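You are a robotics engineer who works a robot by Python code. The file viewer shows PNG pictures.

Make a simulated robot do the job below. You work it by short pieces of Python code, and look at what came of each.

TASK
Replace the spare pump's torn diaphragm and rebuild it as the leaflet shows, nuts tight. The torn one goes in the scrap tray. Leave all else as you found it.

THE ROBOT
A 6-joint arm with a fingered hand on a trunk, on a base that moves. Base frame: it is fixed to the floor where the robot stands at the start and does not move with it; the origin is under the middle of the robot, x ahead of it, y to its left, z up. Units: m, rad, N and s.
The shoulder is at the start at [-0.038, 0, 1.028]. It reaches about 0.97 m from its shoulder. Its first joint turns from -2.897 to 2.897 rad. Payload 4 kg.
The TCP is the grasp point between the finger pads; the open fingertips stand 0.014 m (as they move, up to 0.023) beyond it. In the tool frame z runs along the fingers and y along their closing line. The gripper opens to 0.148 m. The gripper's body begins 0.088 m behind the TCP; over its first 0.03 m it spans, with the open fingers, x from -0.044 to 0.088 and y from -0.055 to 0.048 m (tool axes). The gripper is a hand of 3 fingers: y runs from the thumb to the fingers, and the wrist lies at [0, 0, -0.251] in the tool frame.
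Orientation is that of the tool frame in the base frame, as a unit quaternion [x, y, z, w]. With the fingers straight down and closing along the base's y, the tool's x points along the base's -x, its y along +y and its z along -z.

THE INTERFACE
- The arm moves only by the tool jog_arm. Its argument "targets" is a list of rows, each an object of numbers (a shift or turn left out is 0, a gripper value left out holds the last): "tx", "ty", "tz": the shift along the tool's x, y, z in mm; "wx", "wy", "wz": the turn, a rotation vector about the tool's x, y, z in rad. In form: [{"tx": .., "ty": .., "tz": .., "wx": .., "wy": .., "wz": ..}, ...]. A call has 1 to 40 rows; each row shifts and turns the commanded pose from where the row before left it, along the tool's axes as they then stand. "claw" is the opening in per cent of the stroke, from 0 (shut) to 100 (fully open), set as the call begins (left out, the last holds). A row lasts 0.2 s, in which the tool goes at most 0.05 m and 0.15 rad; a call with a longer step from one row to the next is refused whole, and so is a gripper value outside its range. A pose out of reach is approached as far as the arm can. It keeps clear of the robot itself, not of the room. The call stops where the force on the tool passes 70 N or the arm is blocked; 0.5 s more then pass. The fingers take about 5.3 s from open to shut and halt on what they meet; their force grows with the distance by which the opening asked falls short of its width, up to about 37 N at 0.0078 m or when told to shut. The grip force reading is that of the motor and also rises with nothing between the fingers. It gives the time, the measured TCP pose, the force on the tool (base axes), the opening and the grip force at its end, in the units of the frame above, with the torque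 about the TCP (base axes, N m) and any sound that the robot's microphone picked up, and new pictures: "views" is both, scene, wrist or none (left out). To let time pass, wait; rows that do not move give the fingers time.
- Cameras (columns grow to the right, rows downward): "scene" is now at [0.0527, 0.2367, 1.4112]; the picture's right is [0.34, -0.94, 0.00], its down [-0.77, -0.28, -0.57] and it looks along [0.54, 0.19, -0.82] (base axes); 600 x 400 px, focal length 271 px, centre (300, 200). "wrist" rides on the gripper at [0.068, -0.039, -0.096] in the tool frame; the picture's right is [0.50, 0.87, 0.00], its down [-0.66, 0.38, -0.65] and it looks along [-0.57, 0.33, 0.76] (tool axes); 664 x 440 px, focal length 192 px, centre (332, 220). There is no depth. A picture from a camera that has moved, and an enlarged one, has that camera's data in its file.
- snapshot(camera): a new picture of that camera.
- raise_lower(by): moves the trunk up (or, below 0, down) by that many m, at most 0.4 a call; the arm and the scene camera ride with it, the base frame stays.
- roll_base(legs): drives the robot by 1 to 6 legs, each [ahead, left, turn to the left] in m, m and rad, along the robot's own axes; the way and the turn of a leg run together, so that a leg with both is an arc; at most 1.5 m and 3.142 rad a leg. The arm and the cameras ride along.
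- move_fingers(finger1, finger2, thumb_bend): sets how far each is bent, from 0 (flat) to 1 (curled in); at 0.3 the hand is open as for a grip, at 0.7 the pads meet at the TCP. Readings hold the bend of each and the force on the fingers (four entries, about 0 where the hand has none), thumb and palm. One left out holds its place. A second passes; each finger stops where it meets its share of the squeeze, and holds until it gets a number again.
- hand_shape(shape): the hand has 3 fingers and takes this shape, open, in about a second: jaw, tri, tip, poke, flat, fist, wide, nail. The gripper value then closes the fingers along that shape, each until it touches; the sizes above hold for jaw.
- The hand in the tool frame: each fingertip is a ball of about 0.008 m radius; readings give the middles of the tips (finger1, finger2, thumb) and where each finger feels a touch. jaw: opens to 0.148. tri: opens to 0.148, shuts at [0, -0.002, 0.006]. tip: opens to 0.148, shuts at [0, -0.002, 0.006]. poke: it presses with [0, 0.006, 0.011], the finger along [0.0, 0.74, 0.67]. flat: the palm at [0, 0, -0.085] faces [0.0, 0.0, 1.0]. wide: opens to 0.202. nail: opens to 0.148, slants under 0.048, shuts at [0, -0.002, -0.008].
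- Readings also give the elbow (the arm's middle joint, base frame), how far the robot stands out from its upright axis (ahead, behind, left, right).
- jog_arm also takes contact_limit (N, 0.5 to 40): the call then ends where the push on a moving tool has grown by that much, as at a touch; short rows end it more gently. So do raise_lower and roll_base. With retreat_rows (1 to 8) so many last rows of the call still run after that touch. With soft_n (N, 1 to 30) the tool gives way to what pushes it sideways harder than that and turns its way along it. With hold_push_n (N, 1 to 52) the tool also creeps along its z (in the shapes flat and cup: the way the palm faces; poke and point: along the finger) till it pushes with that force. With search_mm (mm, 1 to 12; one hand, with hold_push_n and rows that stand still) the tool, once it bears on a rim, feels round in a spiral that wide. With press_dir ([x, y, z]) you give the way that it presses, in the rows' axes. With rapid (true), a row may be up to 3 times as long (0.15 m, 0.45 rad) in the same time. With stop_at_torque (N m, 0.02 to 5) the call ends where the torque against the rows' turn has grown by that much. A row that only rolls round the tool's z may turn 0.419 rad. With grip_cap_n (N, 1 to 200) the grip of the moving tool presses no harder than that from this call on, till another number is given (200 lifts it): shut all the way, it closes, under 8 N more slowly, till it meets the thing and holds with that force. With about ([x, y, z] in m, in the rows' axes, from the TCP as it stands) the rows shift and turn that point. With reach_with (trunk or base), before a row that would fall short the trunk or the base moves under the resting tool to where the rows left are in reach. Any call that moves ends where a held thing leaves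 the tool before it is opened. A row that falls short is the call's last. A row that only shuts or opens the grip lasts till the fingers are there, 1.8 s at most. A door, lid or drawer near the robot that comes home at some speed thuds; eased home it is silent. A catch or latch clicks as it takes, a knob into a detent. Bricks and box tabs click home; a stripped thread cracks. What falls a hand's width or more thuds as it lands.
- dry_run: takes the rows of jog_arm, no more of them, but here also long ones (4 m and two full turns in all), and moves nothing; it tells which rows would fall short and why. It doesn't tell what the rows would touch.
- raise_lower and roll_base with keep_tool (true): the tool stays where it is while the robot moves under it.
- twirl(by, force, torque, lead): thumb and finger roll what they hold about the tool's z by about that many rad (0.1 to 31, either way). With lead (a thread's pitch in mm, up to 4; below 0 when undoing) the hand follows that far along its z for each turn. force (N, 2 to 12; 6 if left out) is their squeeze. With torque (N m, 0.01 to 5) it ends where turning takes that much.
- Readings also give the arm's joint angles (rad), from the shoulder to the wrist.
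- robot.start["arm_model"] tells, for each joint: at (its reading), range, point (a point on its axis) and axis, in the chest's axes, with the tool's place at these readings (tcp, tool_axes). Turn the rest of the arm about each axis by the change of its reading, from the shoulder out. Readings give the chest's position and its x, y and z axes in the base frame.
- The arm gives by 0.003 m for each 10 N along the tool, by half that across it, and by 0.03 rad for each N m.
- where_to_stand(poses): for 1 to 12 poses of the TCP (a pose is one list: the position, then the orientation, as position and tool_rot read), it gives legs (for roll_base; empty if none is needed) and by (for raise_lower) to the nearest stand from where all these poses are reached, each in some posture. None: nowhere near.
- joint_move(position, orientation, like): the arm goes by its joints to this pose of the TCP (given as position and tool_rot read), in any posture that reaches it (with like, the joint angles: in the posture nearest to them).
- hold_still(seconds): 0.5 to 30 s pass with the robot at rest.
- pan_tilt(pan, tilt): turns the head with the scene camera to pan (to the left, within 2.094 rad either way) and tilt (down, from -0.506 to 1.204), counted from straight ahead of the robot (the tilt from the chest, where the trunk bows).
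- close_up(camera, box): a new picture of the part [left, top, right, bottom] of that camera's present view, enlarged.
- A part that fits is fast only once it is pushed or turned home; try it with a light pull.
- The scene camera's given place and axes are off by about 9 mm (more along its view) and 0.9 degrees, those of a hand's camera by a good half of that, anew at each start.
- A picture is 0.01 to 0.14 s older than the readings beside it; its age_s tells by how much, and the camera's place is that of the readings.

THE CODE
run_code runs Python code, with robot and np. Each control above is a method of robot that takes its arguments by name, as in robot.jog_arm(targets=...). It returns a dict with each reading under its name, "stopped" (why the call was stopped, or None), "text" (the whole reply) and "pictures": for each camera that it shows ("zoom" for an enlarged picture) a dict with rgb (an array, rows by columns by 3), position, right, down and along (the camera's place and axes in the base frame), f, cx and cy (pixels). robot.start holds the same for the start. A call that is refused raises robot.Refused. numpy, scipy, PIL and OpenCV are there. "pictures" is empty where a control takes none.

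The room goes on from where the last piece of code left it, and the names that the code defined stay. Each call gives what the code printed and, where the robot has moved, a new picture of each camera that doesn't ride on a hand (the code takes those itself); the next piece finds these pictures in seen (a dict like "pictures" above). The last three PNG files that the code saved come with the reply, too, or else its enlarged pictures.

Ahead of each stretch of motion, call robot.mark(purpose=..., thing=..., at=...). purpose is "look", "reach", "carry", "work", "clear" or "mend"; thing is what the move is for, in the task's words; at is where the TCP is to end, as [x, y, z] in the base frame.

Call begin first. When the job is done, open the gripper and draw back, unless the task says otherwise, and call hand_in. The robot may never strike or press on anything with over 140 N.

Request:
begin()

```text
The code runs in /workdir/runs/start0.
t: 0.0
position: [0.4408, -0.041, 1.0742]
tool_rot: [0.0, 1.0, 0.001, 0.0]
force: [-0.6, -0.6, 0.0]
moment: [-0.04, 0.03, 0.02]
grip_width: 0.1479
grip_force: 0.0
shape: jaw
bend: [0.3, 0.3, 0.3]
finger forces: [0.1, 0.0, 0.1, 0.0, 0.0, 0.0]
fingertips: [[0.0713, 0.0412, 0.0062], [-0.0707, 0.0407, 0.0063], [0.0001, -0.0819, 0.0056]]
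joint angles: [0.099, 0.084, 0.0, 1.564, 0.019, 1.307, -1.674]
elbow: [0.0949, -0.0035, 1.3768]
trunk travel left (down, up): [-0.178, 0.139]
robot x, y, heading: [-0.0071, 0.0024, 0.001]
stands out: [0.523, 0.312, 0.362, 0.26]
chest position: [-0.0673, 0.0008, 1.0318]
chest axes: [[0.9825, 0.0, -0.1864], [0.0, 1.0, 0.0], [0.1864, 0.0, 0.9825]]
head pan, tilt: [0.342, 0.96]
at 0 s; pictures: scene
```

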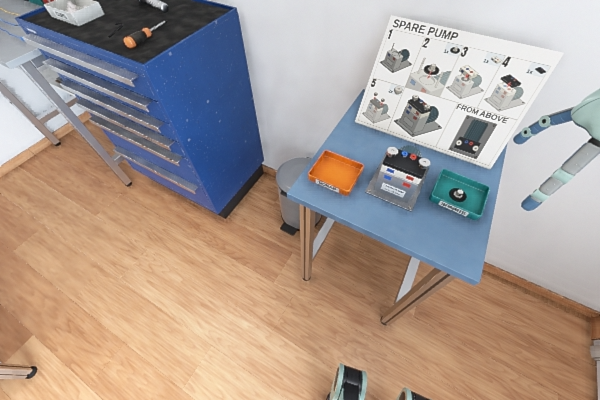

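```python
from PIL import Image
def save(p,name):
    Image.fromarray(np.asarray(p['rgb']).astype(np.uint8)).save(name)
print(robot.start.keys())
print(robot.start['arm_model'])
print({k:v for k,v in robot.start['pictures']['scene'].items() if k!='rgb'})
r=robot.close_up(camera='scene',box=[350,5,570,175]); save(r['pictures']['zoom'],'a.png'); print(r['text'])
print({k:(v if k!='rgb' else v.shape) for k,v in r['pictures']['zoom'].items()})
r=robot.close_up(camera='scene',box=[300,130,500,230]); save(r['pictures']['zoom'],'b.png')
r=robot.snapshot(camera='wrist'); save(r['pictures']['wrist'],'c.png')
```

```text
dict_keys(['stopped', 'text', 't', 'position', 'tool_rot', 'force', 'moment', 'grip_width', 'grip_force', 'shape', 'bend', 'finger forces', 'fingertips', 'joint angles', 'elbow', 'trunk travel left (down, up)', 'robot x, y, heading', 'stands out', 'chest position', 'chest axes', 'head pan, tilt', 'pictures', 'arm_model'])
{'at': [0.09983, 0.0829, 0.0, 1.56451, 0.01937, 1.30743, -1.67395], 'range': [[-2.86234, 2.86234], [-1.46608, 2.05949], [0.0, 0.0], [0.03491, 2.56563], [-2.86234, 2.86234], [-2.00713, 2.00713], [-3.00197, 3.00197]], 'point': [[0.03, 0.0, -0.1675], [0.03, 0.0, 0.0], [0.0393, -0.0009, 0.1119], [0.0986, -0.0069, 0.37], [0.2112, -0.0182, 0.3994], [0.4443, -0.0415, 0.3814], [0.4574, -0.0415, 0.3126]], 'axis': [[0.0, 0.0, -1.0], [0.0997, 0.995, 0.0], [0.0, 0.0, 0.0], [0.0997, 0.995, 0.0], [0.9921, -0.0995, -0.0766], [0.1012, 0.9947, 0.0192], [0.1865, 0.0, -0.9825]], 'slides': [False, False, False, False, False, False, False], 'tcp': [0.4911, -0.0415, 0.1351], 'tool_axes': [[-0.9825, 0.0, -0.1865], [0.0, 1.0, 0.0], [0.1865, 0.0, -0.9825]]}
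{'position': array([0.0527, 0.2367, 1.4112]), 'right': array([ 0.3356, -0.942 ,  0.    ]), 'down': array([-0.7719, -0.275 , -0.5732]), 'along': array([ 0.5399,  0.1924, -0.8194]), 'f': 271.0, 'cx': 300.0, 'cy': 200.0, 'age_s': 0.079}
2.35 times; it has an f, cx and cy of its own
{'position': array([0.0527, 0.2367, 1.4112]), 'right': array([ 0.3356, -0.942 ,  0.    ]), 'down': array([-0.7719, -0.275 , -0.5732]), 'along': array([ 0.5399,  0.1924, -0.8194]), 'f': 637.7, 'cx': -76.5, 'cy': 458.8, 'age_s': 0.079, 'rgb': (400, 600, 3)}
at 0 s; pictures: a.png, b.png, c.png
```

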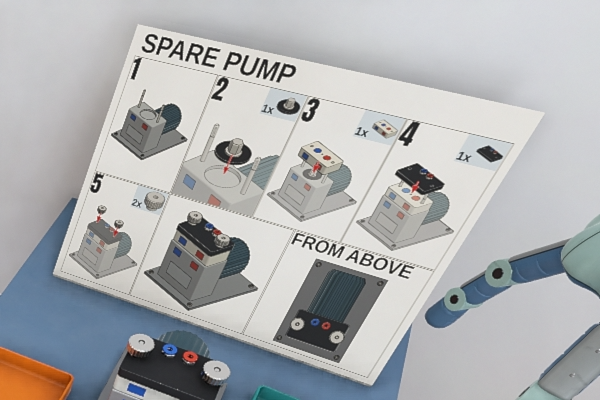

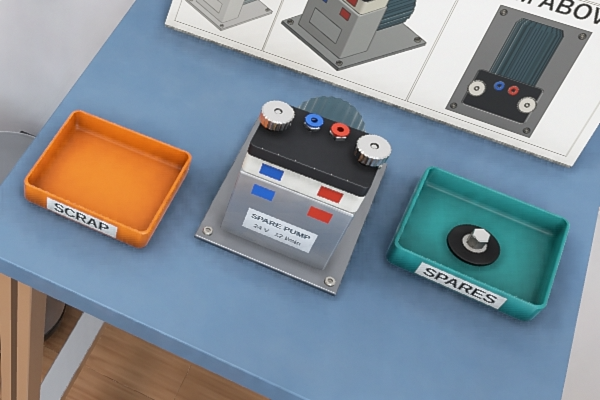

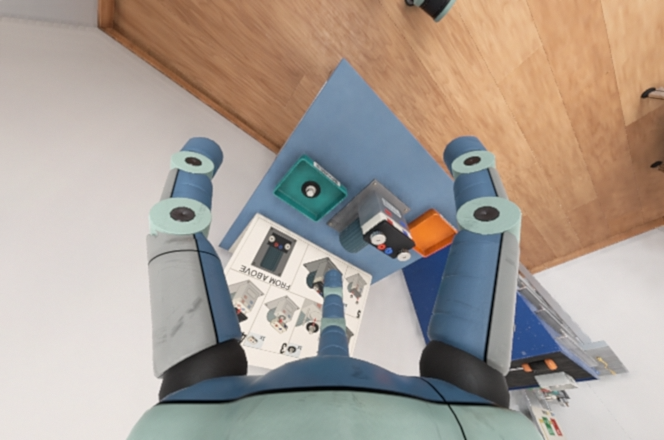

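```python
def zoom(cam,box,name=None,up=1):
    r=robot.close_up(camera=cam,box=box); p=r['pictures']['zoom']
    if name:
        im=Image.fromarray(np.asarray(p['rgb']).astype(np.uint8))
        if up!=1: im=im.resize((int(im.width*up),int(im.height*up)),Image.LANCZOS)
        im.save(name)
    return p
zoom('scene',[375,25,465,95],'a.png',2)
zoom('scene',[440,40,555,117],'b.png',2)
zoom('scene',[355,75,455,142],'c.png',2)
```

```text
at 0 s; pictures: a.png, b.png, c.png
```

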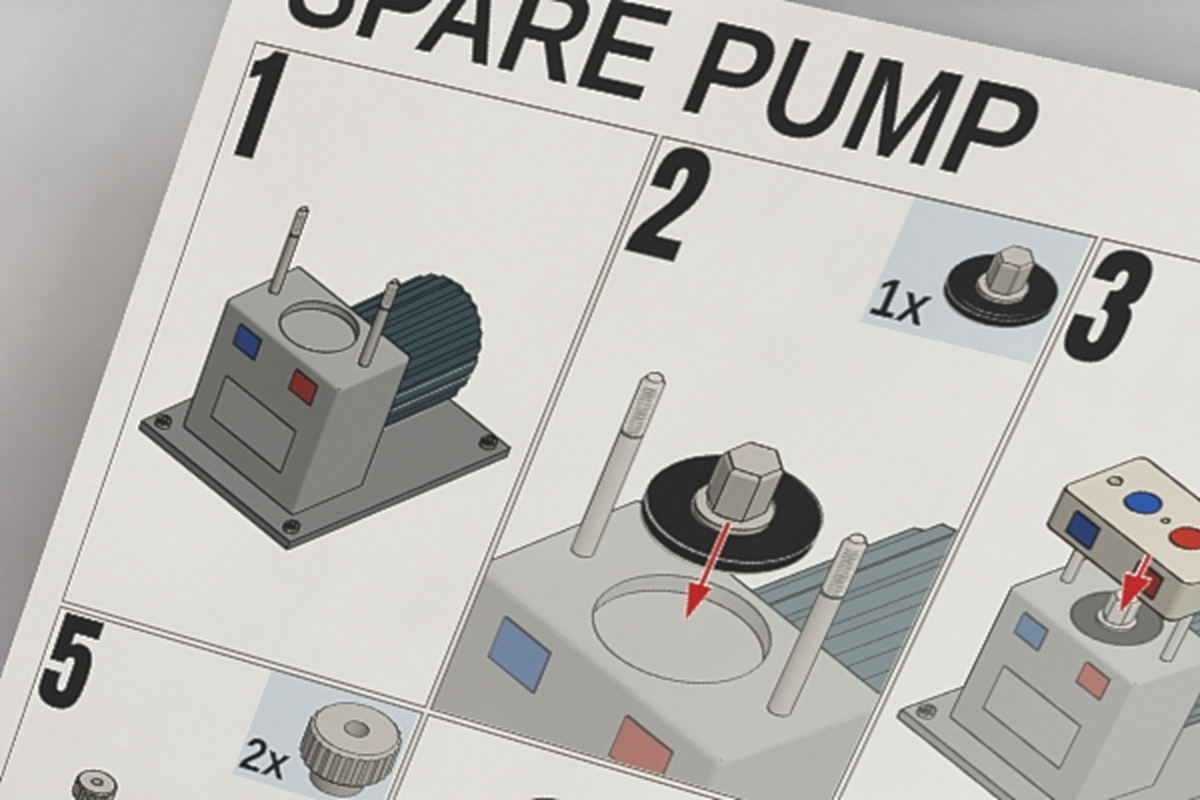

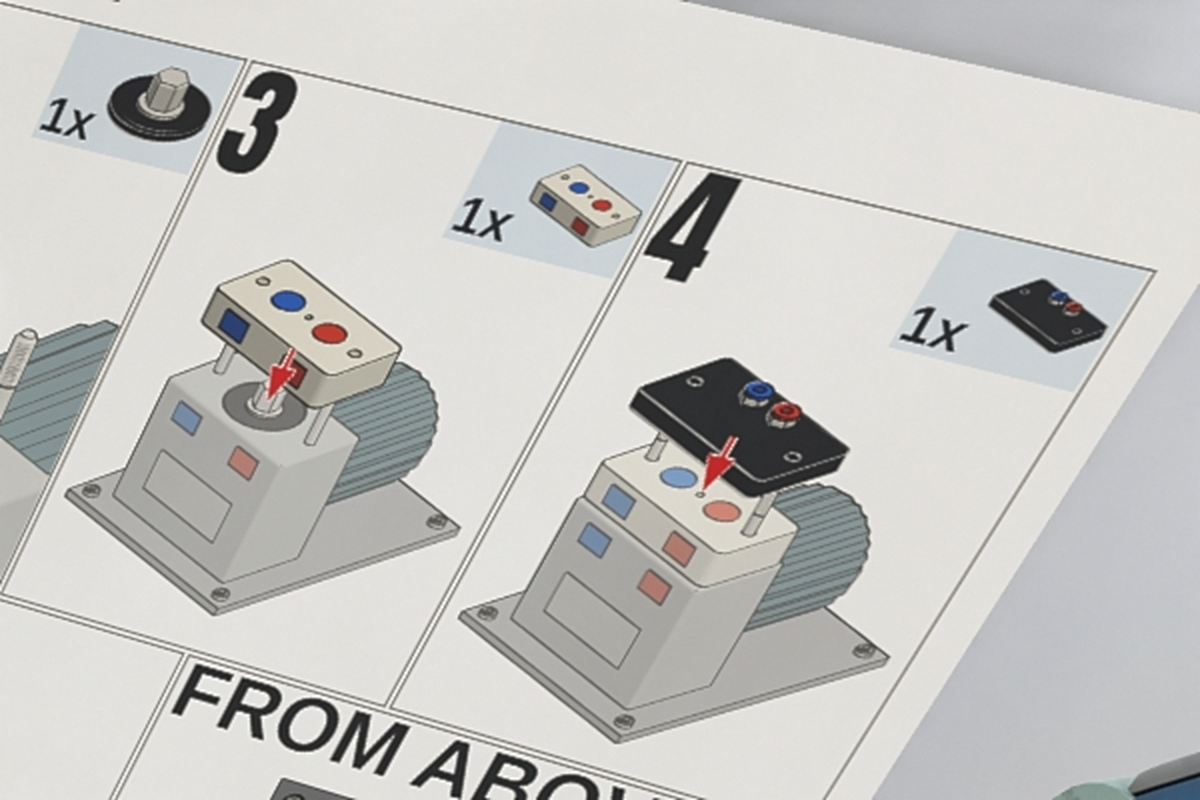

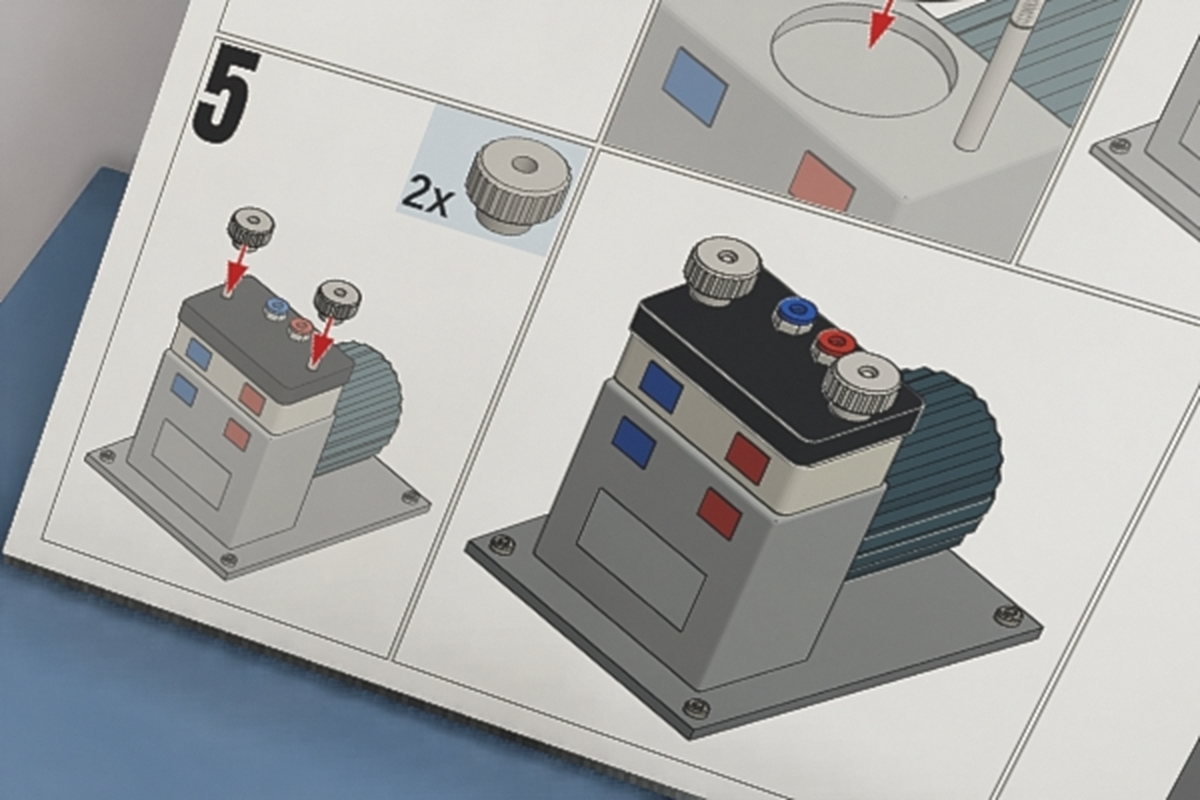

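```python
zoom('scene',[425,98,525,165],'a.png',2)
Z0=zoom('scene',[350,140,450,212],'b.png',2)
Z1=zoom('scene',[410,160,510,226],'c.png',2)
```

```text
at 0 s; pictures: a.png, b.png, c.png
```

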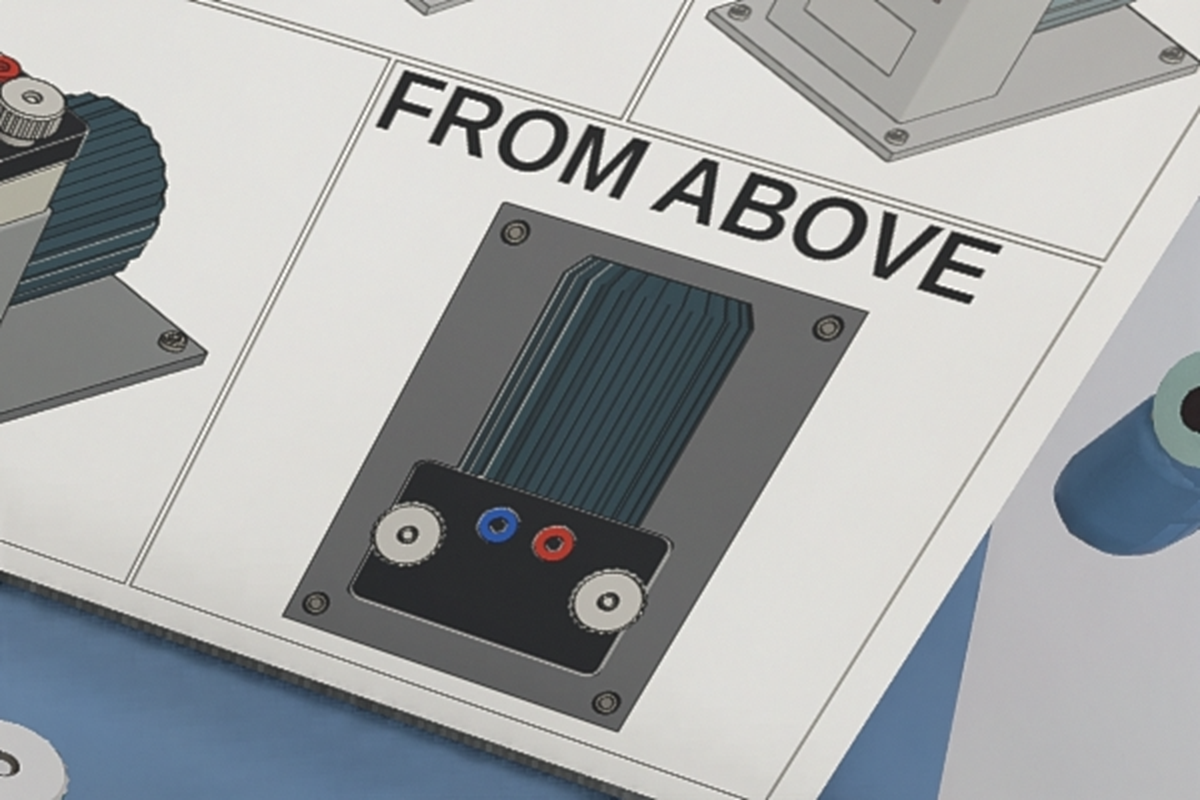

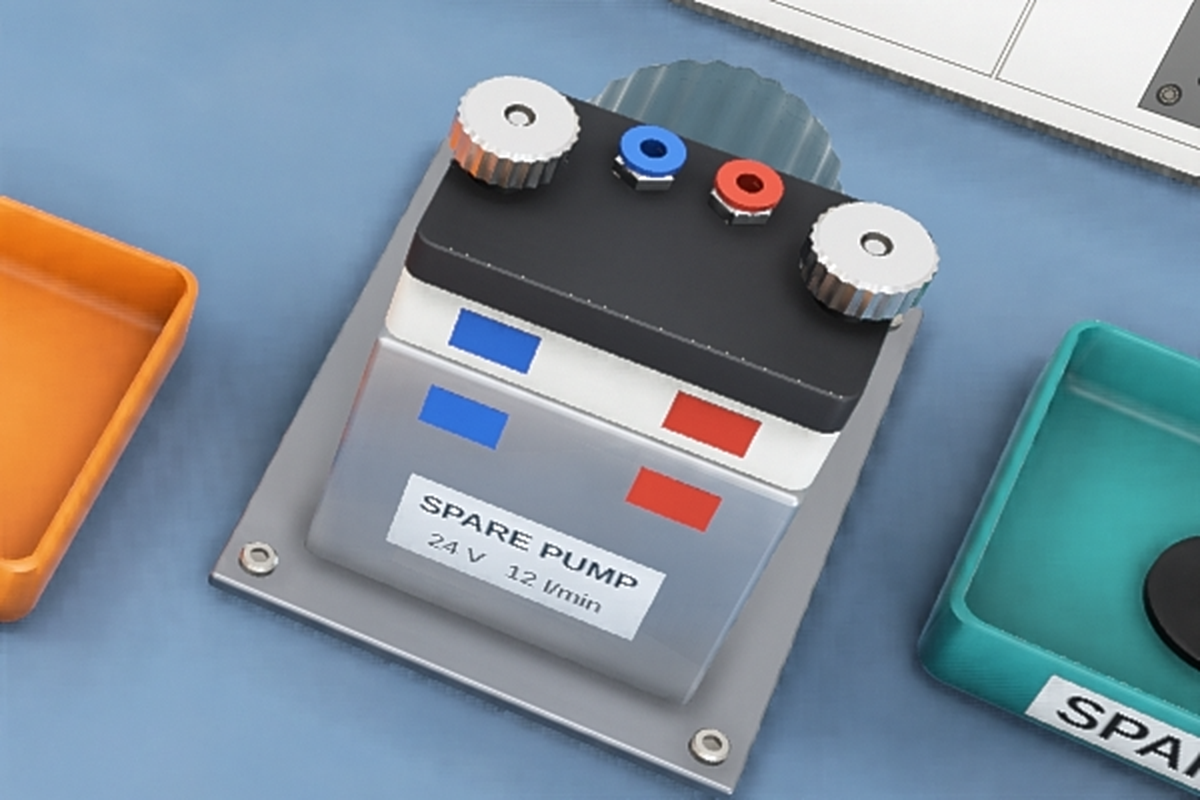

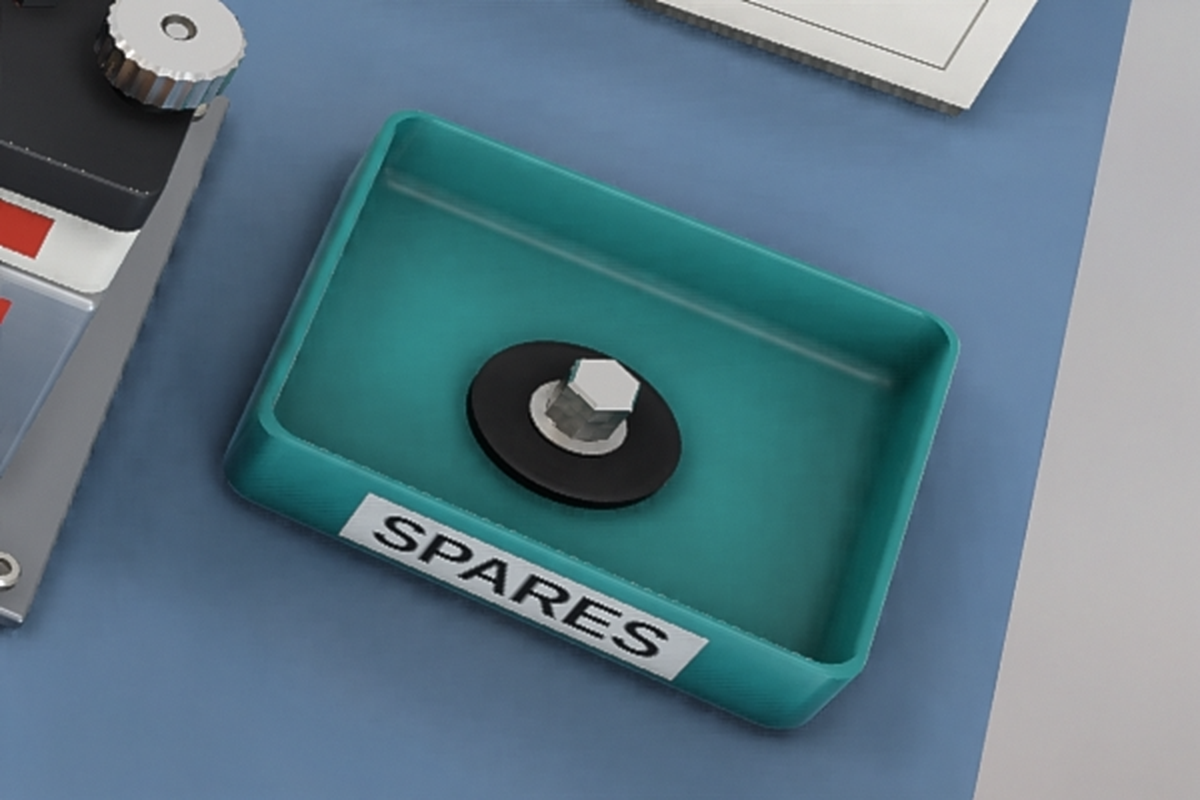

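```python
W0=zoom('wrist',[315,172,448,260+0],'a.png',2)
W1=zoom('wrist',[255,148,375,228],'b.png',2)
W2=zoom('wrist',[200,45,530,263],'c.png',2)
for p in (W0,W1,W2,Z0,Z1): print({k:(v if k!='rgb' else v.shape) for k,v in p.items()})
```

```text
{'position': array([ 0.3726, -0.0792,  1.172 ]), 'right': array([-5.00e-01,  8.66e-01,  1.00e-04]), 'down': array([0.6545, 0.3778, 0.6549]), 'along': array([ 0.5671,  0.3275, -0.7558]), 'f': 956.9, 'cx': 84.9, 'cy': 240.0, 'age_s': 0.077, 'rgb': (440, 664, 3)}
{'position': array([ 0.3726, -0.0792,  1.172 ]), 'right': array([-5.00e-01,  8.66e-01,  1.00e-04]), 'down': array([0.6545, 0.3778, 0.6549]), 'along': array([ 0.5671,  0.3275, -0.7558]), 'f': 1054.2, 'cx': 425.5, 'cy': 396.0, 'age_s': 0.077, 'rgb': (440, 664, 3)}
{'position': array([ 0.3726, -0.0792,  1.172 ]), 'right': array([-5.00e-01,  8.66e-01,  1.00e-04]), 'down': array([0.6545, 0.3778, 0.6549]), 'along': array([ 0.5671,  0.3275, -0.7558]), 'f': 385.7, 'cx': 265.6, 'cy': 352.8, 'age_s': 0.077, 'rgb': (440, 664, 3)}
{'position': array([0.0527, 0.2367, 1.4112]), 'right': array([ 0.3356, -0.942 ,  0.    ]), 'down': array([-0.7719, -0.275 , -0.5732]), 'along': array([ 0.5399,  0.1924, -0.8194]), 'f': 1505.6, 'cx': -255.6, 'cy': 333.3, 'age_s': 0.079, 'rgb': (400, 600, 3)}
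{'position': array([0.0527, 0.2367, 1.4112]), 'right': array([ 0.3356, -0.942 ,  0.    ]), 'down': array([-0.7719, -0.275 , -0.5732]), 'along': array([ 0.5399,  0.1924, -0.8194]), 'f': 1626.1, 'cx': -660.0, 'cy': 242.0, 'age_s': 0.079, 'rgb': (400, 600, 3)}
at 0 s; pictures: a.png, b.png, c.png
```

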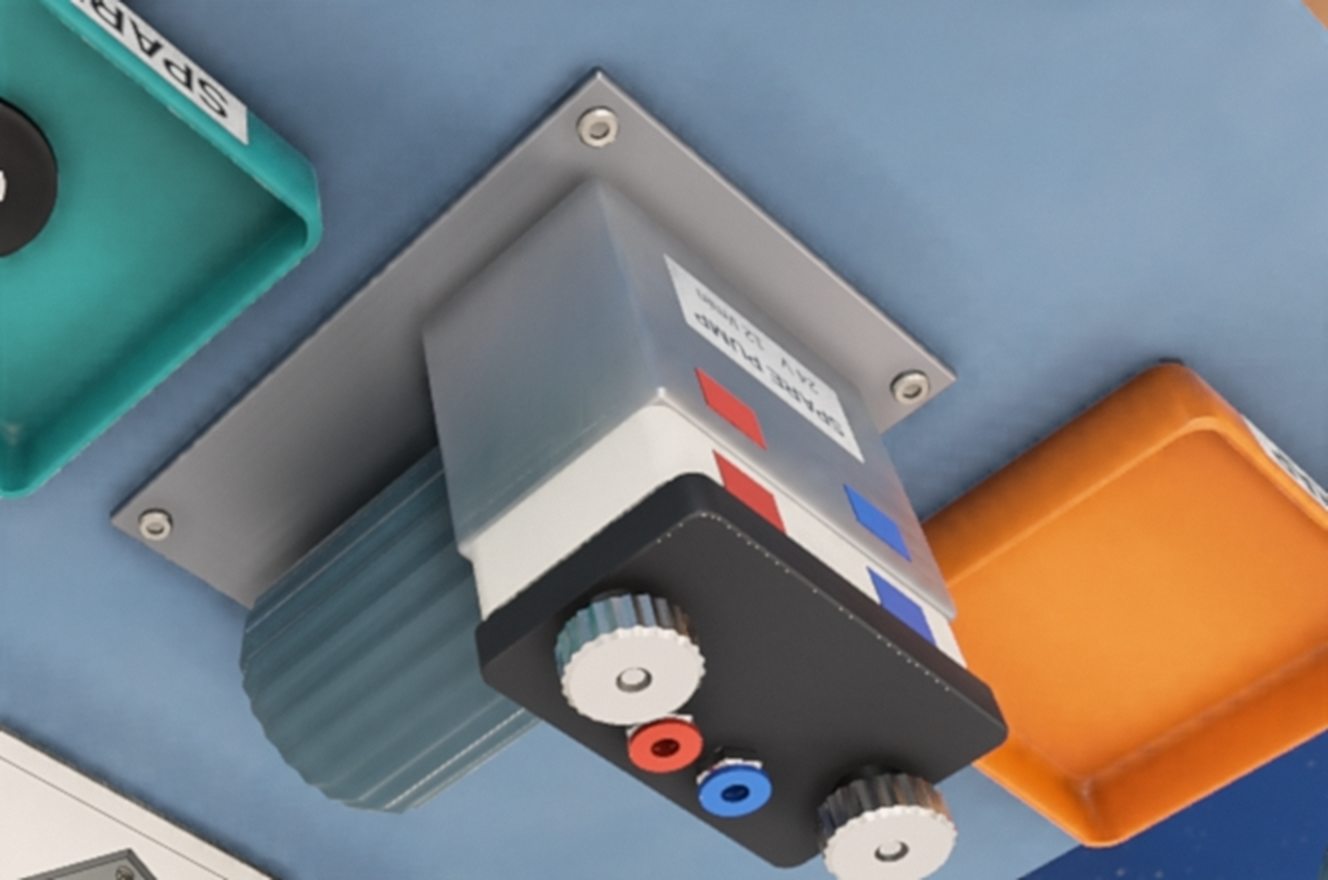

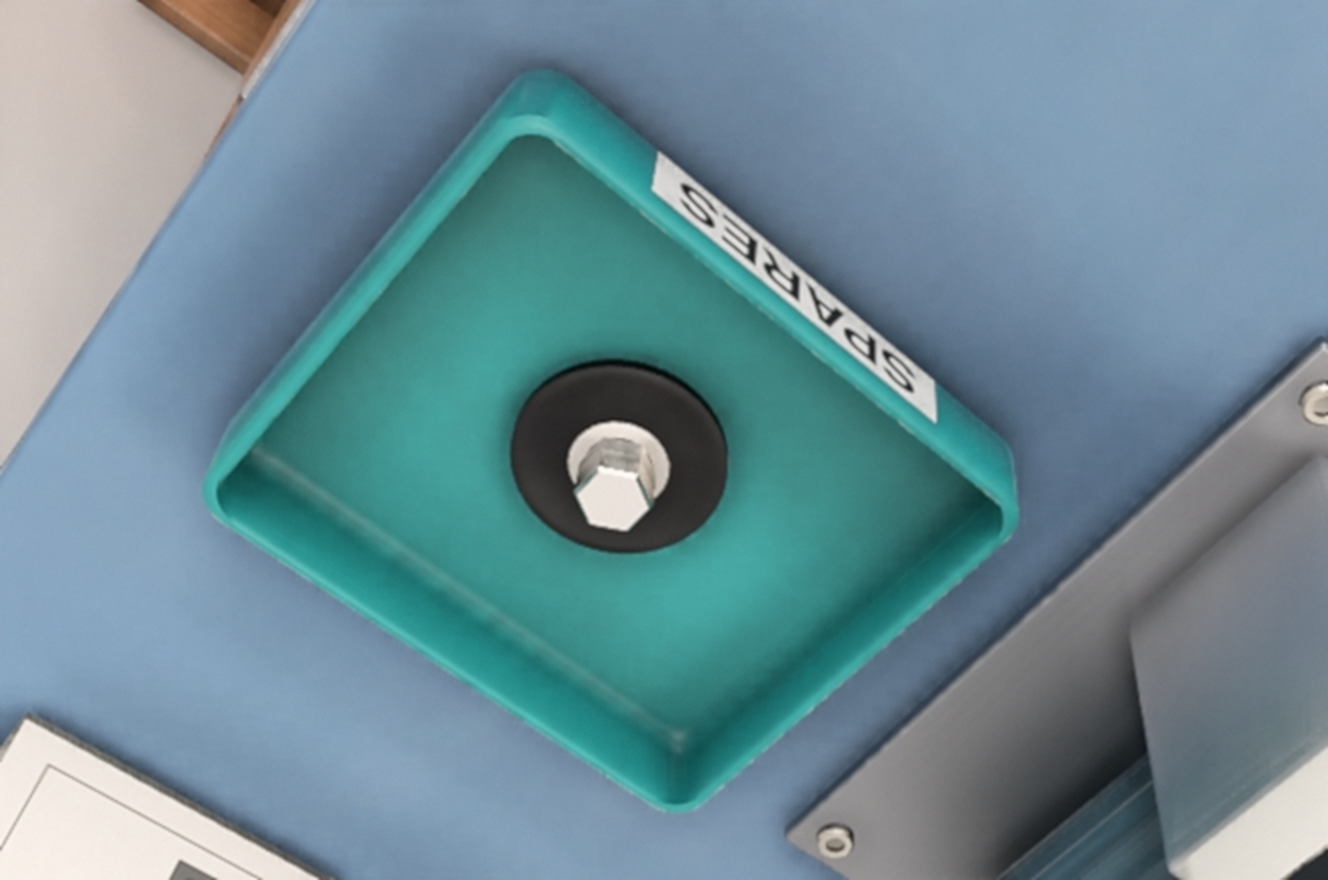

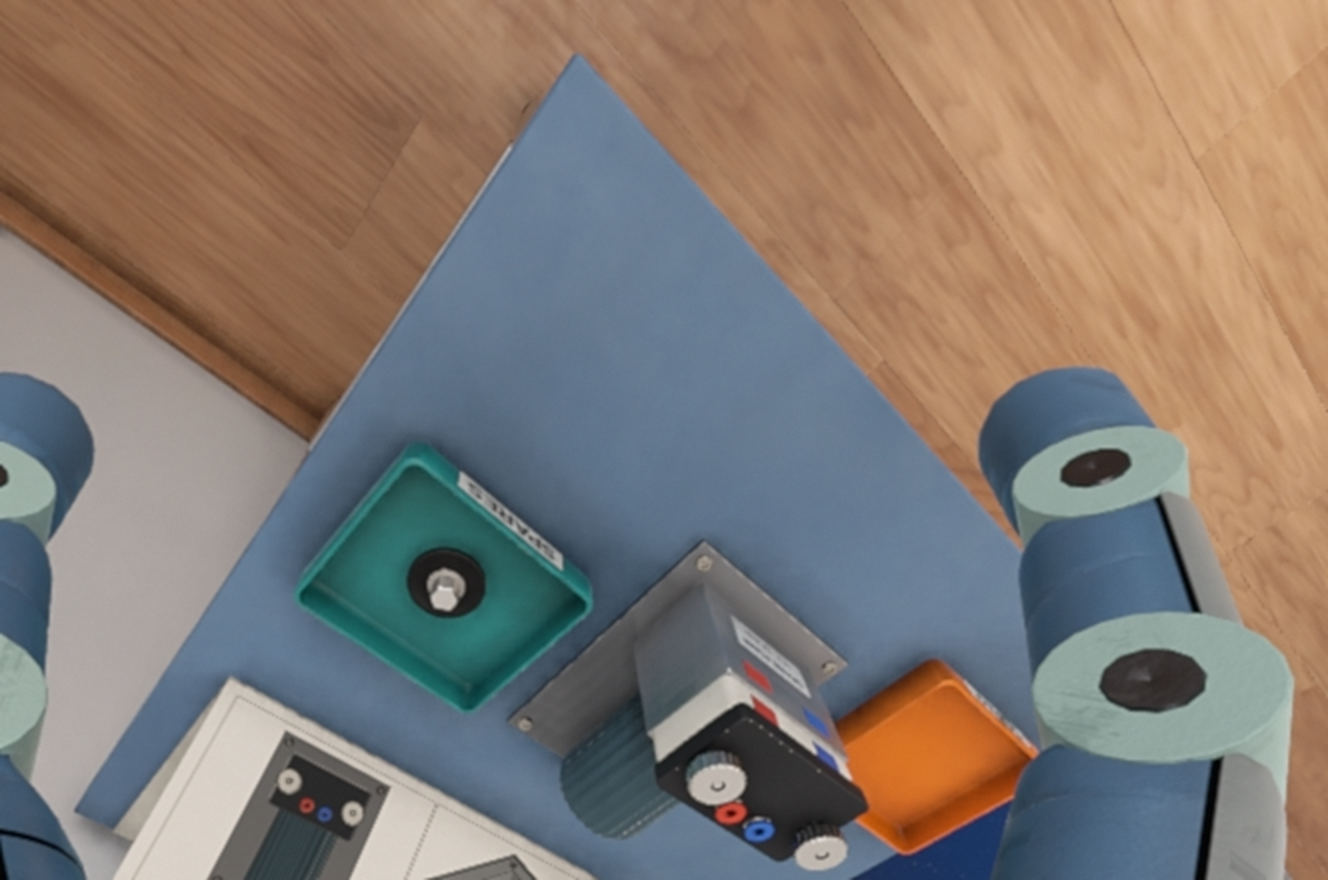

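```python
np.set_printoptions(precision=4,suppress=True,linewidth=150)
from scipy.spatial.transform import Rotation as Rot
def ray(p,u,v,s=2):
    d=np.array(p['along'])+np.array(p['right'])*(u/s-p['cx'])/p['f']+np.array(p['down'])*(v/s-p['cy'])/p['f']
    return np.array(p['position']),d/np.linalg.norm(d)
def tri(rays):
    A=np.zeros((3,3));b=np.zeros(3)
    for o,d in rays:
        M=np.eye(3)-np.outer(d,d);A+=M;b+=M@o
    x=np.linalg.solve(A,b)
    return x,[round(1000*np.linalg.norm(np.cross(x-o,d)),2) for o,d in rays]
def onz(p,u,v,z,s=2):
    o,d=ray(p,u,v,s);return o+d*(z-o[2])/d[2]
def proj(p,X,s=2):
    d=np.array(X)-p['position'];z=d@p['along']
    return np.array([(d@p['right'])/z*p['f']+p['cx'],(d@p['down'])/z*p['f']+p['cy']])*s
pts={'nutL':((518,115),(891,850)),'nutR':((876,243),(633,678)),'blue':((653,149),(735,792)),'red':((749,184),(665,746)),
'scrFL':((258,555),(911,387)),'scrFR':((709,744),(597,127)),'cFR':((731,793),(598,70)),'cFL':((210,577),(956,378)),
'redlow_tr':((721,498),(700,397)),'redlow_br':((706,532),(696,368)),'redlow_tl':((642,466),(766,449)),'bluelow_tl':((433,385),(911,562)),'bluelow_br':((495,449),(845,484))}
for k,(a,b) in pts.items(): print(k,*tri([ray(Z0,*a),ray(W0,*b)]))
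print('hex',*tri([ray(Z1,604,384),ray(W1,612,502)]))
S0=robot.start['pictures']['scene']
print('corner',*tri([ray(S0,479,283,1),ray(W2,577,54)]))
```

```text
nutL [0.5595 0.1849 0.9485] [np.float64(5.93), np.float64(5.93)]
nutR [0.5444 0.1103 0.9512] [np.float64(5.76), np.float64(5.76)]
blue [0.567  0.1552 0.9413] [np.float64(5.89), np.float64(5.89)]
red [0.5628 0.1347 0.9419] [np.float64(5.82), np.float64(5.82)]
scrFL [0.527  0.2075 0.826 ] [np.float64(4.37), np.float64(4.37)]
scrFR [0.5062 0.0989 0.83  ] [np.float64(3.14), np.float64(3.14)]
cFR [0.4964 0.092  0.8275] [np.float64(2.91), np.float64(2.91)]
cFL [0.5207 0.2172 0.8221] [np.float64(3.55), np.float64(3.55)]
redlow_tr [0.5191 0.1192 0.8947] [np.float64(4.83), np.float64(4.83)]
redlow_br [0.5176 0.1194 0.886 ] [np.float64(3.91), np.float64(3.91)]
redlow_tl [0.5215 0.137  0.8962] [np.float64(4.44), np.float64(4.44)]
bluelow_tl [0.5306 0.1837 0.8946] [np.float64(4.58), np.float64(4.58)]
bluelow_br [0.5268 0.1663 0.8839] [np.float64(4.31), np.float64(4.31)]
hex [ 0.5766 -0.011   0.8551] [np.float64(3.7), np.float64(3.7)]
corner [ 0.3661 -0.0655  0.822 ] [np.float64(3.28), np.float64(3.28)]
at 0 s; pictures: none, as the robot has not moved
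```

```python
F0=zoom('wrist',[120,125,280,231],'a.png',2)
F1=zoom('wrist',[384,125,544,231],'b.png',2)
F2=zoom('wrist',[260,260,404,356],'c.png',2)
SF0=zoom('scene',[490,90,600,163])
SF1=zoom('scene',[490,150,600,223])
ZS=zoom('scene',[280,140,380,207])
ZT=zoom('scene',[280,150,500,297])
WS=zoom('wrist',[375,195,485,268])
WL=zoom('wrist',[215,205,385,318])
SL=zoom('scene',[425,98,525,165])
print(robot.start['fingertips'])
for p in (F0,F1,F2): print(p['f'],p['cx'],p['cy'])
R0=Rot.from_quat(robot.start['tool_rot']).as_matrix();P0=np.array(robot.start['position'])
for t in robot.start['fingertips']:
    X=P0+R0@np.array(t);print([proj(p,X) for p in (F0,F1,F2,SF0,SF1)])
```

```text
[[0.0713, 0.0412, 0.0062], [-0.0707, 0.0407, 0.0063], [0.0001, -0.0819, 0.0056]]
795.4 879.8 394.3
795.4 -215.8 394.3
878.5 332.0 -183.3
[array([2847.7384,  168.2757]), array([656.5384, 168.2757]), array([ 1865.8225, -1051.7332]), array([ 319.6474, 1326.6329]), array([319.6474, 672.0329])]
[array([1749.8575, 1245.2816]), array([-441.3425, 1245.2816]), array([653.2396, 137.7937]), array([234.6198, 637.5497]), array([234.6198, -17.0503])]
[array([644.7185, 172.0664]), array([-1546.4815,   172.0664]), array([ -567.3596, -1047.5464]), array([1219.2827, 1172.7496]), array([1219.2827,  518.1496])]
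at 0 s; pictures: a.png, b.png, c.png
```

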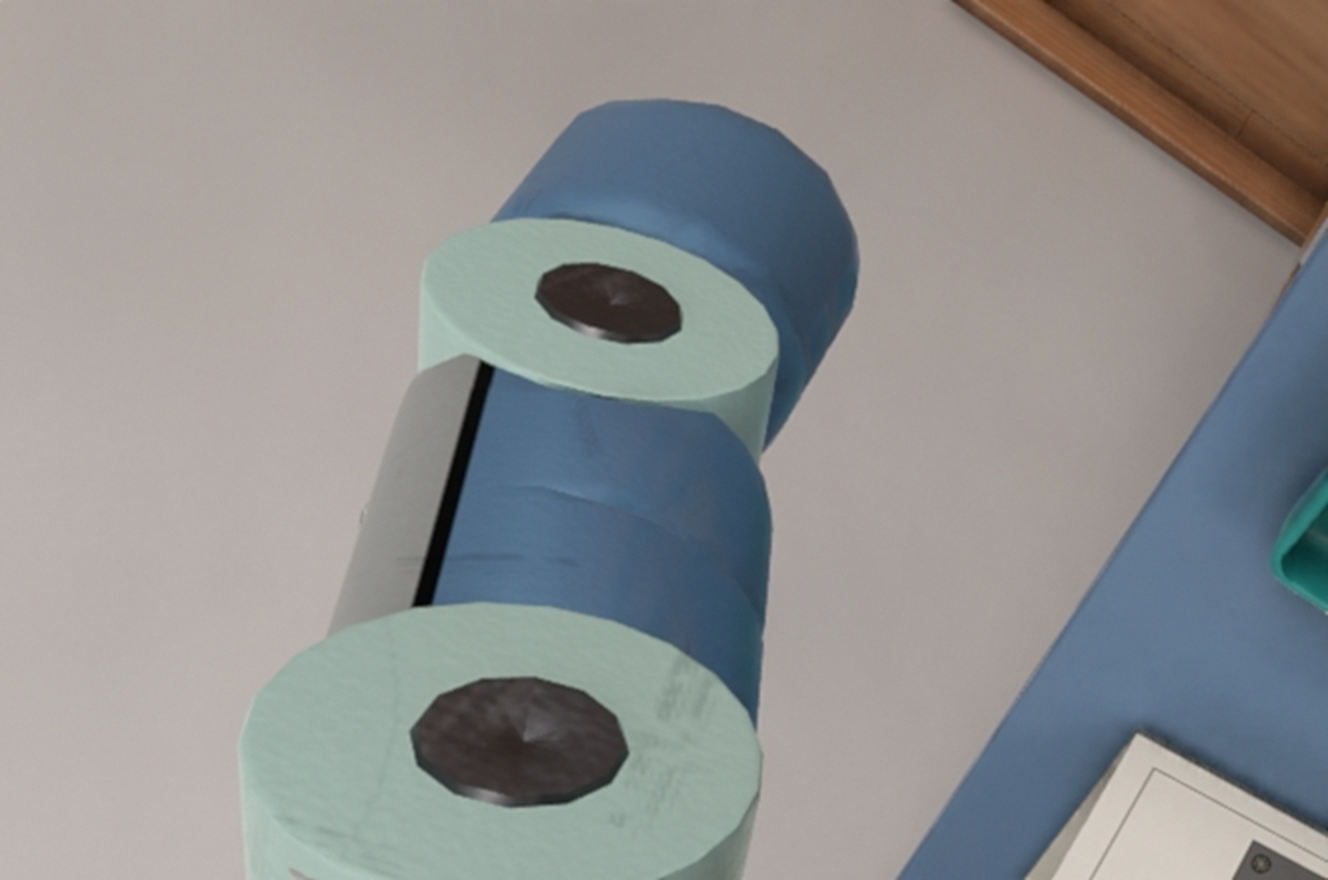

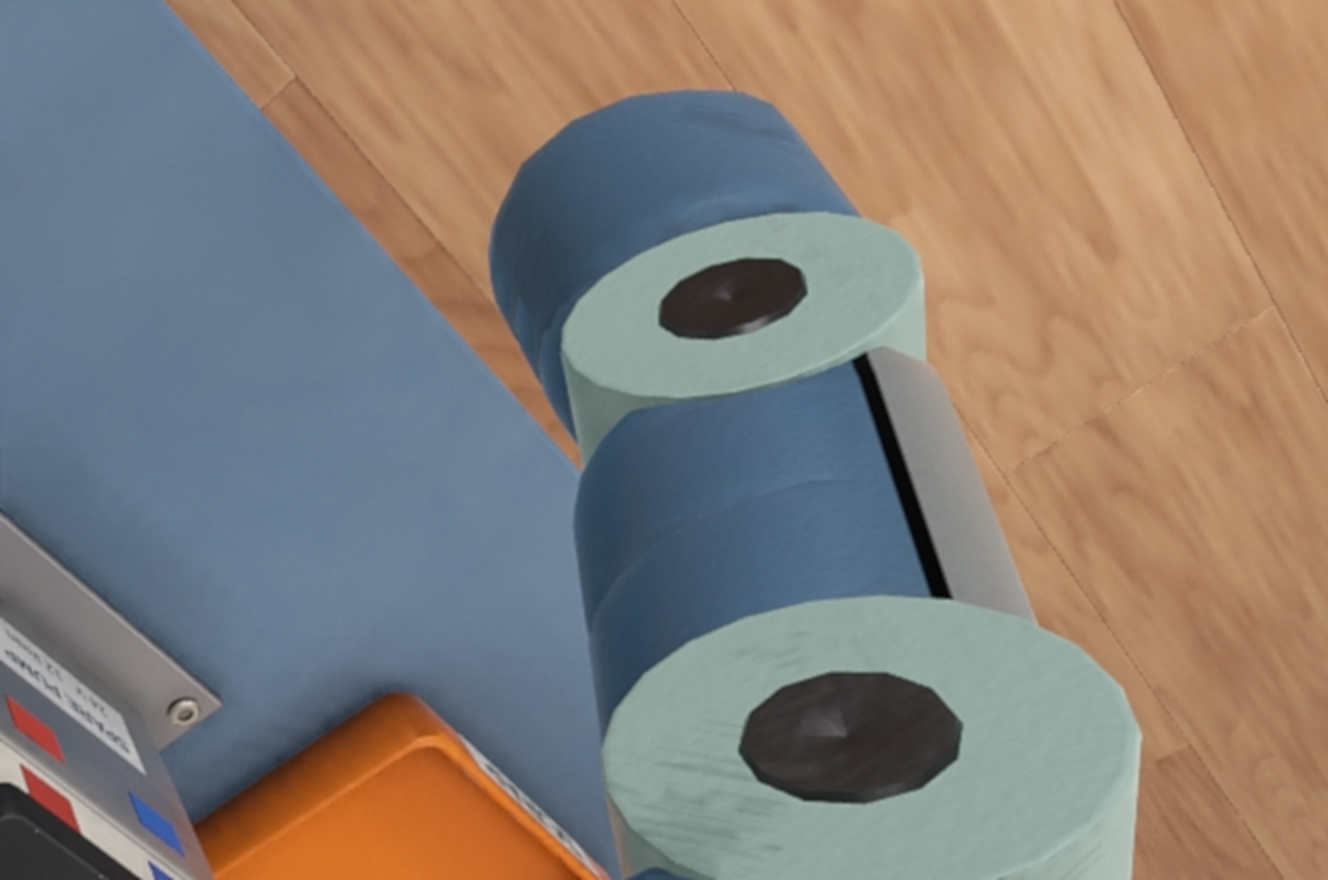

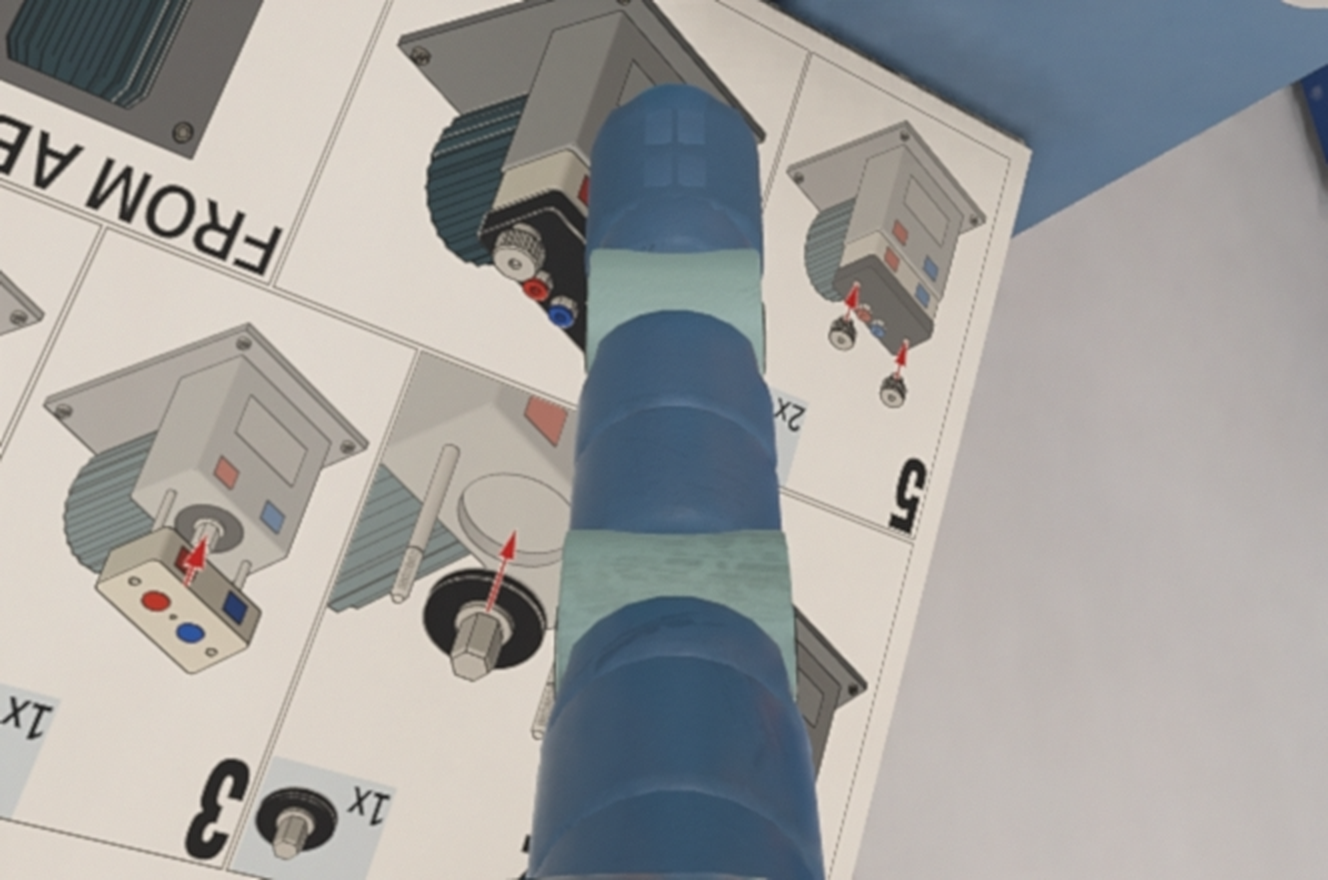

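```python
LOG=[]
ST={'r':robot.start}
def upd(r):
    if 'position' in r: ST['r']=r; LOG.append({k:v for k,v in r.items() if k!='pictures'})
    return r
def pose(r=None):
    r=r or ST['r']; return np.array(r['position']),Rot.from_quat(r['tool_rot']).as_matrix()
RD=np.diag([-1.,1,-1])
def Ryaw(deg): return Rot.from_euler('z',deg,degrees=True).as_matrix()@RD
def yawof(R):
    return Rot.from_matrix(R@RD.T).as_euler('xyz',degrees=True)
def rows_from(poses,P,R):
    rows=[]
    for p,r in poses:
        t=R.T@(p-P)*1000; w=Rot.from_matrix(R.T@r).as_rotvec()
        rows.append(dict(tx=float(t[0]),ty=float(t[1]),tz=float(t[2]),wx=float(w[0]),wy=float(w[1]),wz=float(w[2])))
        P,R=p,r
    return rows
def line(P1,R1,step=0.03,astep=0.11,n=None,start=None,ease=True):
    P,R=start or pose(); P1=np.array(P1,float)
    w=Rot.from_matrix(R.T@R1).as_rotvec()
    k=1.35 if ease else 1
    n=n or int(max(1,np.ceil(k*np.linalg.norm(P1-P)/step),np.ceil(k*np.linalg.norm(w)/astep)))
    s=np.arange(1,n+1)/n
    if ease: s=0.3*s+0.7*(3*s**2-2*s**3)
    return rows_from([(P+(P1-P)*a,R@Rot.from_rotvec(w*a).as_matrix()) for a in s],P,R)
def brief(r):
    P,R=pose(r)
    print('t',r['t'],'stopped',r['stopped'],'P',P,'rpy',yawof(R).round(2),'F',r['force'],'M',r['moment'],'w',r['grip_width'],'gf',r['grip_force'],'ff',r['finger forces'],'tips',r['fingertips'],'q',r['joint angles'])
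def claw(mm): return float(np.clip(mm/148*100,0,100))
tgt=[0.542,0.112,1.012]
rows=line(tgt,Ryaw(-41.5))
print(robot.dry_run(targets=rows)['text'])
robot.mark(purpose='reach',thing='right nut',at=tgt)
r=upd(robot.hand_shape(shape='tip'));print(r['text'])
rows=line(tgt,Ryaw(-41.5),n=16)
r=upd(robot.jog_arm(targets=rows,claw=claw(46),views='wrist'));print(r['text'])
save(r['pictures']['wrist'],'a.png')
print({k:v for k,v in r['pictures']['wrist'].items() if k!='rgb'})
```

```text
every row is in reach
fingertips at the last pose, as now bent (base frame): [[0.515, 0.189, 1.006], [0.622, 0.095, 1.006], [0.487, 0.05, 1.006]]
t: 0.9
position: [0.4408, -0.041, 1.0742]
tool_rot: [0.0, 1.0, 0.001, 0.0]
force: [0.2, -0.5, -0.1]
moment: [-0.03, -0.01, -0.01]
grip_width: 0.1479
grip_force: 0.1
shape: tip
bend: [0.3, 0.3, 0.3]
finger forces: [0.0, 0.0, 0.0, 0.0, 0.1, 0.0]
fingertips: [[0.0713, 0.0412, 0.0062], [-0.0707, 0.0407, 0.0063], [0.0001, -0.0819, 0.0056]]
joint angles: [0.099, 0.084, 0.0, 1.564, 0.019, 1.307, -1.674]
elbow: [0.0949, -0.0035, 1.3768]
trunk travel left (down, up): [-0.178, 0.139]
robot x, y, heading: [-0.0071, 0.0024, 0.001]
stands out: [0.523, 0.312, 0.362, 0.26]
chest position: [-0.0673, 0.0008, 1.0318]
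chest axes: [[0.9825, 0.0, -0.1864], [0.0, 1.0, 0.0], [0.1864, 0.0, 0.9825]]
head pan, tilt: [0.342, 0.96]
t: 4.5
position: [0.5419, 0.112, 1.0105]
tool_rot: [0.356, 0.934, -0.002, 0.002]
force: [-0.7, 0.5, -0.5]
moment: [-0.05, 0.01, 0.0]
grip_width: 0.046
grip_force: 0.0
shape: tip
bend: [0.58, 0.58, 0.57]
finger forces: [0.0, 0.1, 0.1, 0.0, 0.0, 0.0]
fingertips: [[0.0266, 0.015, 0.0061], [-0.0264, 0.0156, 0.006], [-0.0012, -0.0312, 0.006]]
joint angles: [-0.211, 0.426, 0.0, 1.216, -0.045, 1.314, -0.623]
elbow: [0.2055, 0.0409, 1.3127]
joints allow a turn about the tool's z of: [3.491, -2.269]
trunk travel left (down, up): [-0.178, 0.139]
robot x, y, heading: [-0.0071, 0.0024, 0.001]
stands out: [0.611, 0.312, 0.362, 0.26]
chest position: [-0.0673, 0.0009, 1.0318]
chest axes: [[0.9825, 0.0, -0.1865], [0.0, 1.0, -0.0001], [0.1865, 0.0001, 0.9825]]
head pan, tilt: [0.342, 0.96]
{'position': array([0.4648, 0.128 , 1.109 ]), 'right': array([ 0.2042,  0.9789, -0.0037]), 'down': array([ 0.7376, -0.1514,  0.658 ]), 'along': array([ 0.6436, -0.1371, -0.753 ]), 'f': 191.7, 'cx': 332.0, 'cy': 220.0, 'age_s': 0.082}
at 5 s; pictures: scene, a.png
```

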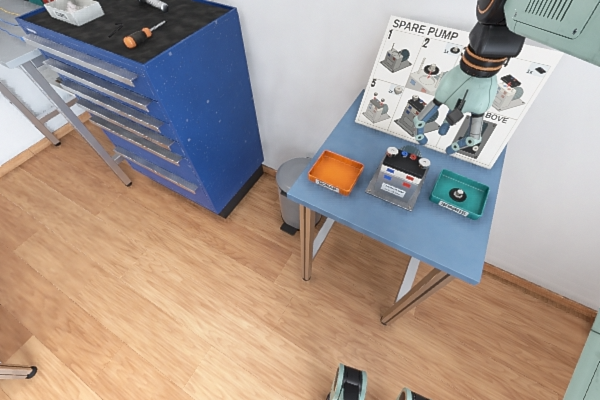

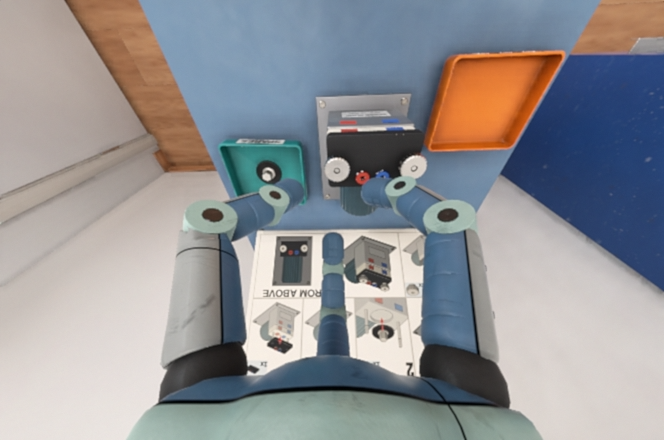

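```python
_zoom=zoom
def zoom(cam,box,name=None,up=2):
    p=_zoom(cam,box,name,up); p['cam']=cam; p['r']=ST['r']; return p
for p in (W0,W1,W2,F0,F1,F2,WS,WL): p['cam']='wrist';p['r']=robot.start
for p in (Z0,Z1,SF0,SF1,ZS,ZT,SL,S0): p['cam']='scene';p['r']=robot.start
A0=zoom('wrist',[290,85,455,195],'a.png')
A1=zoom('wrist',[200,125,330,211],'b.png')
A2=zoom('scene',[385,100,495,173],'c.png')
A3=zoom('wrist',[318,122,430,196])
A4=zoom('wrist',[245,222,425,341])
A5=zoom('wrist',[400,40,580,160])
print(A0['f'],A0['cx'],A0['cy'],A2['position'],A2['right'],A2['along'])
```

```text
766.7 170.0 540.0 [0.0528 0.2367 1.4112] [ 0.3356 -0.942   0.    ] [ 0.5399  0.1923 -0.8195]
at 5 s; pictures: a.png, b.png, c.png
```

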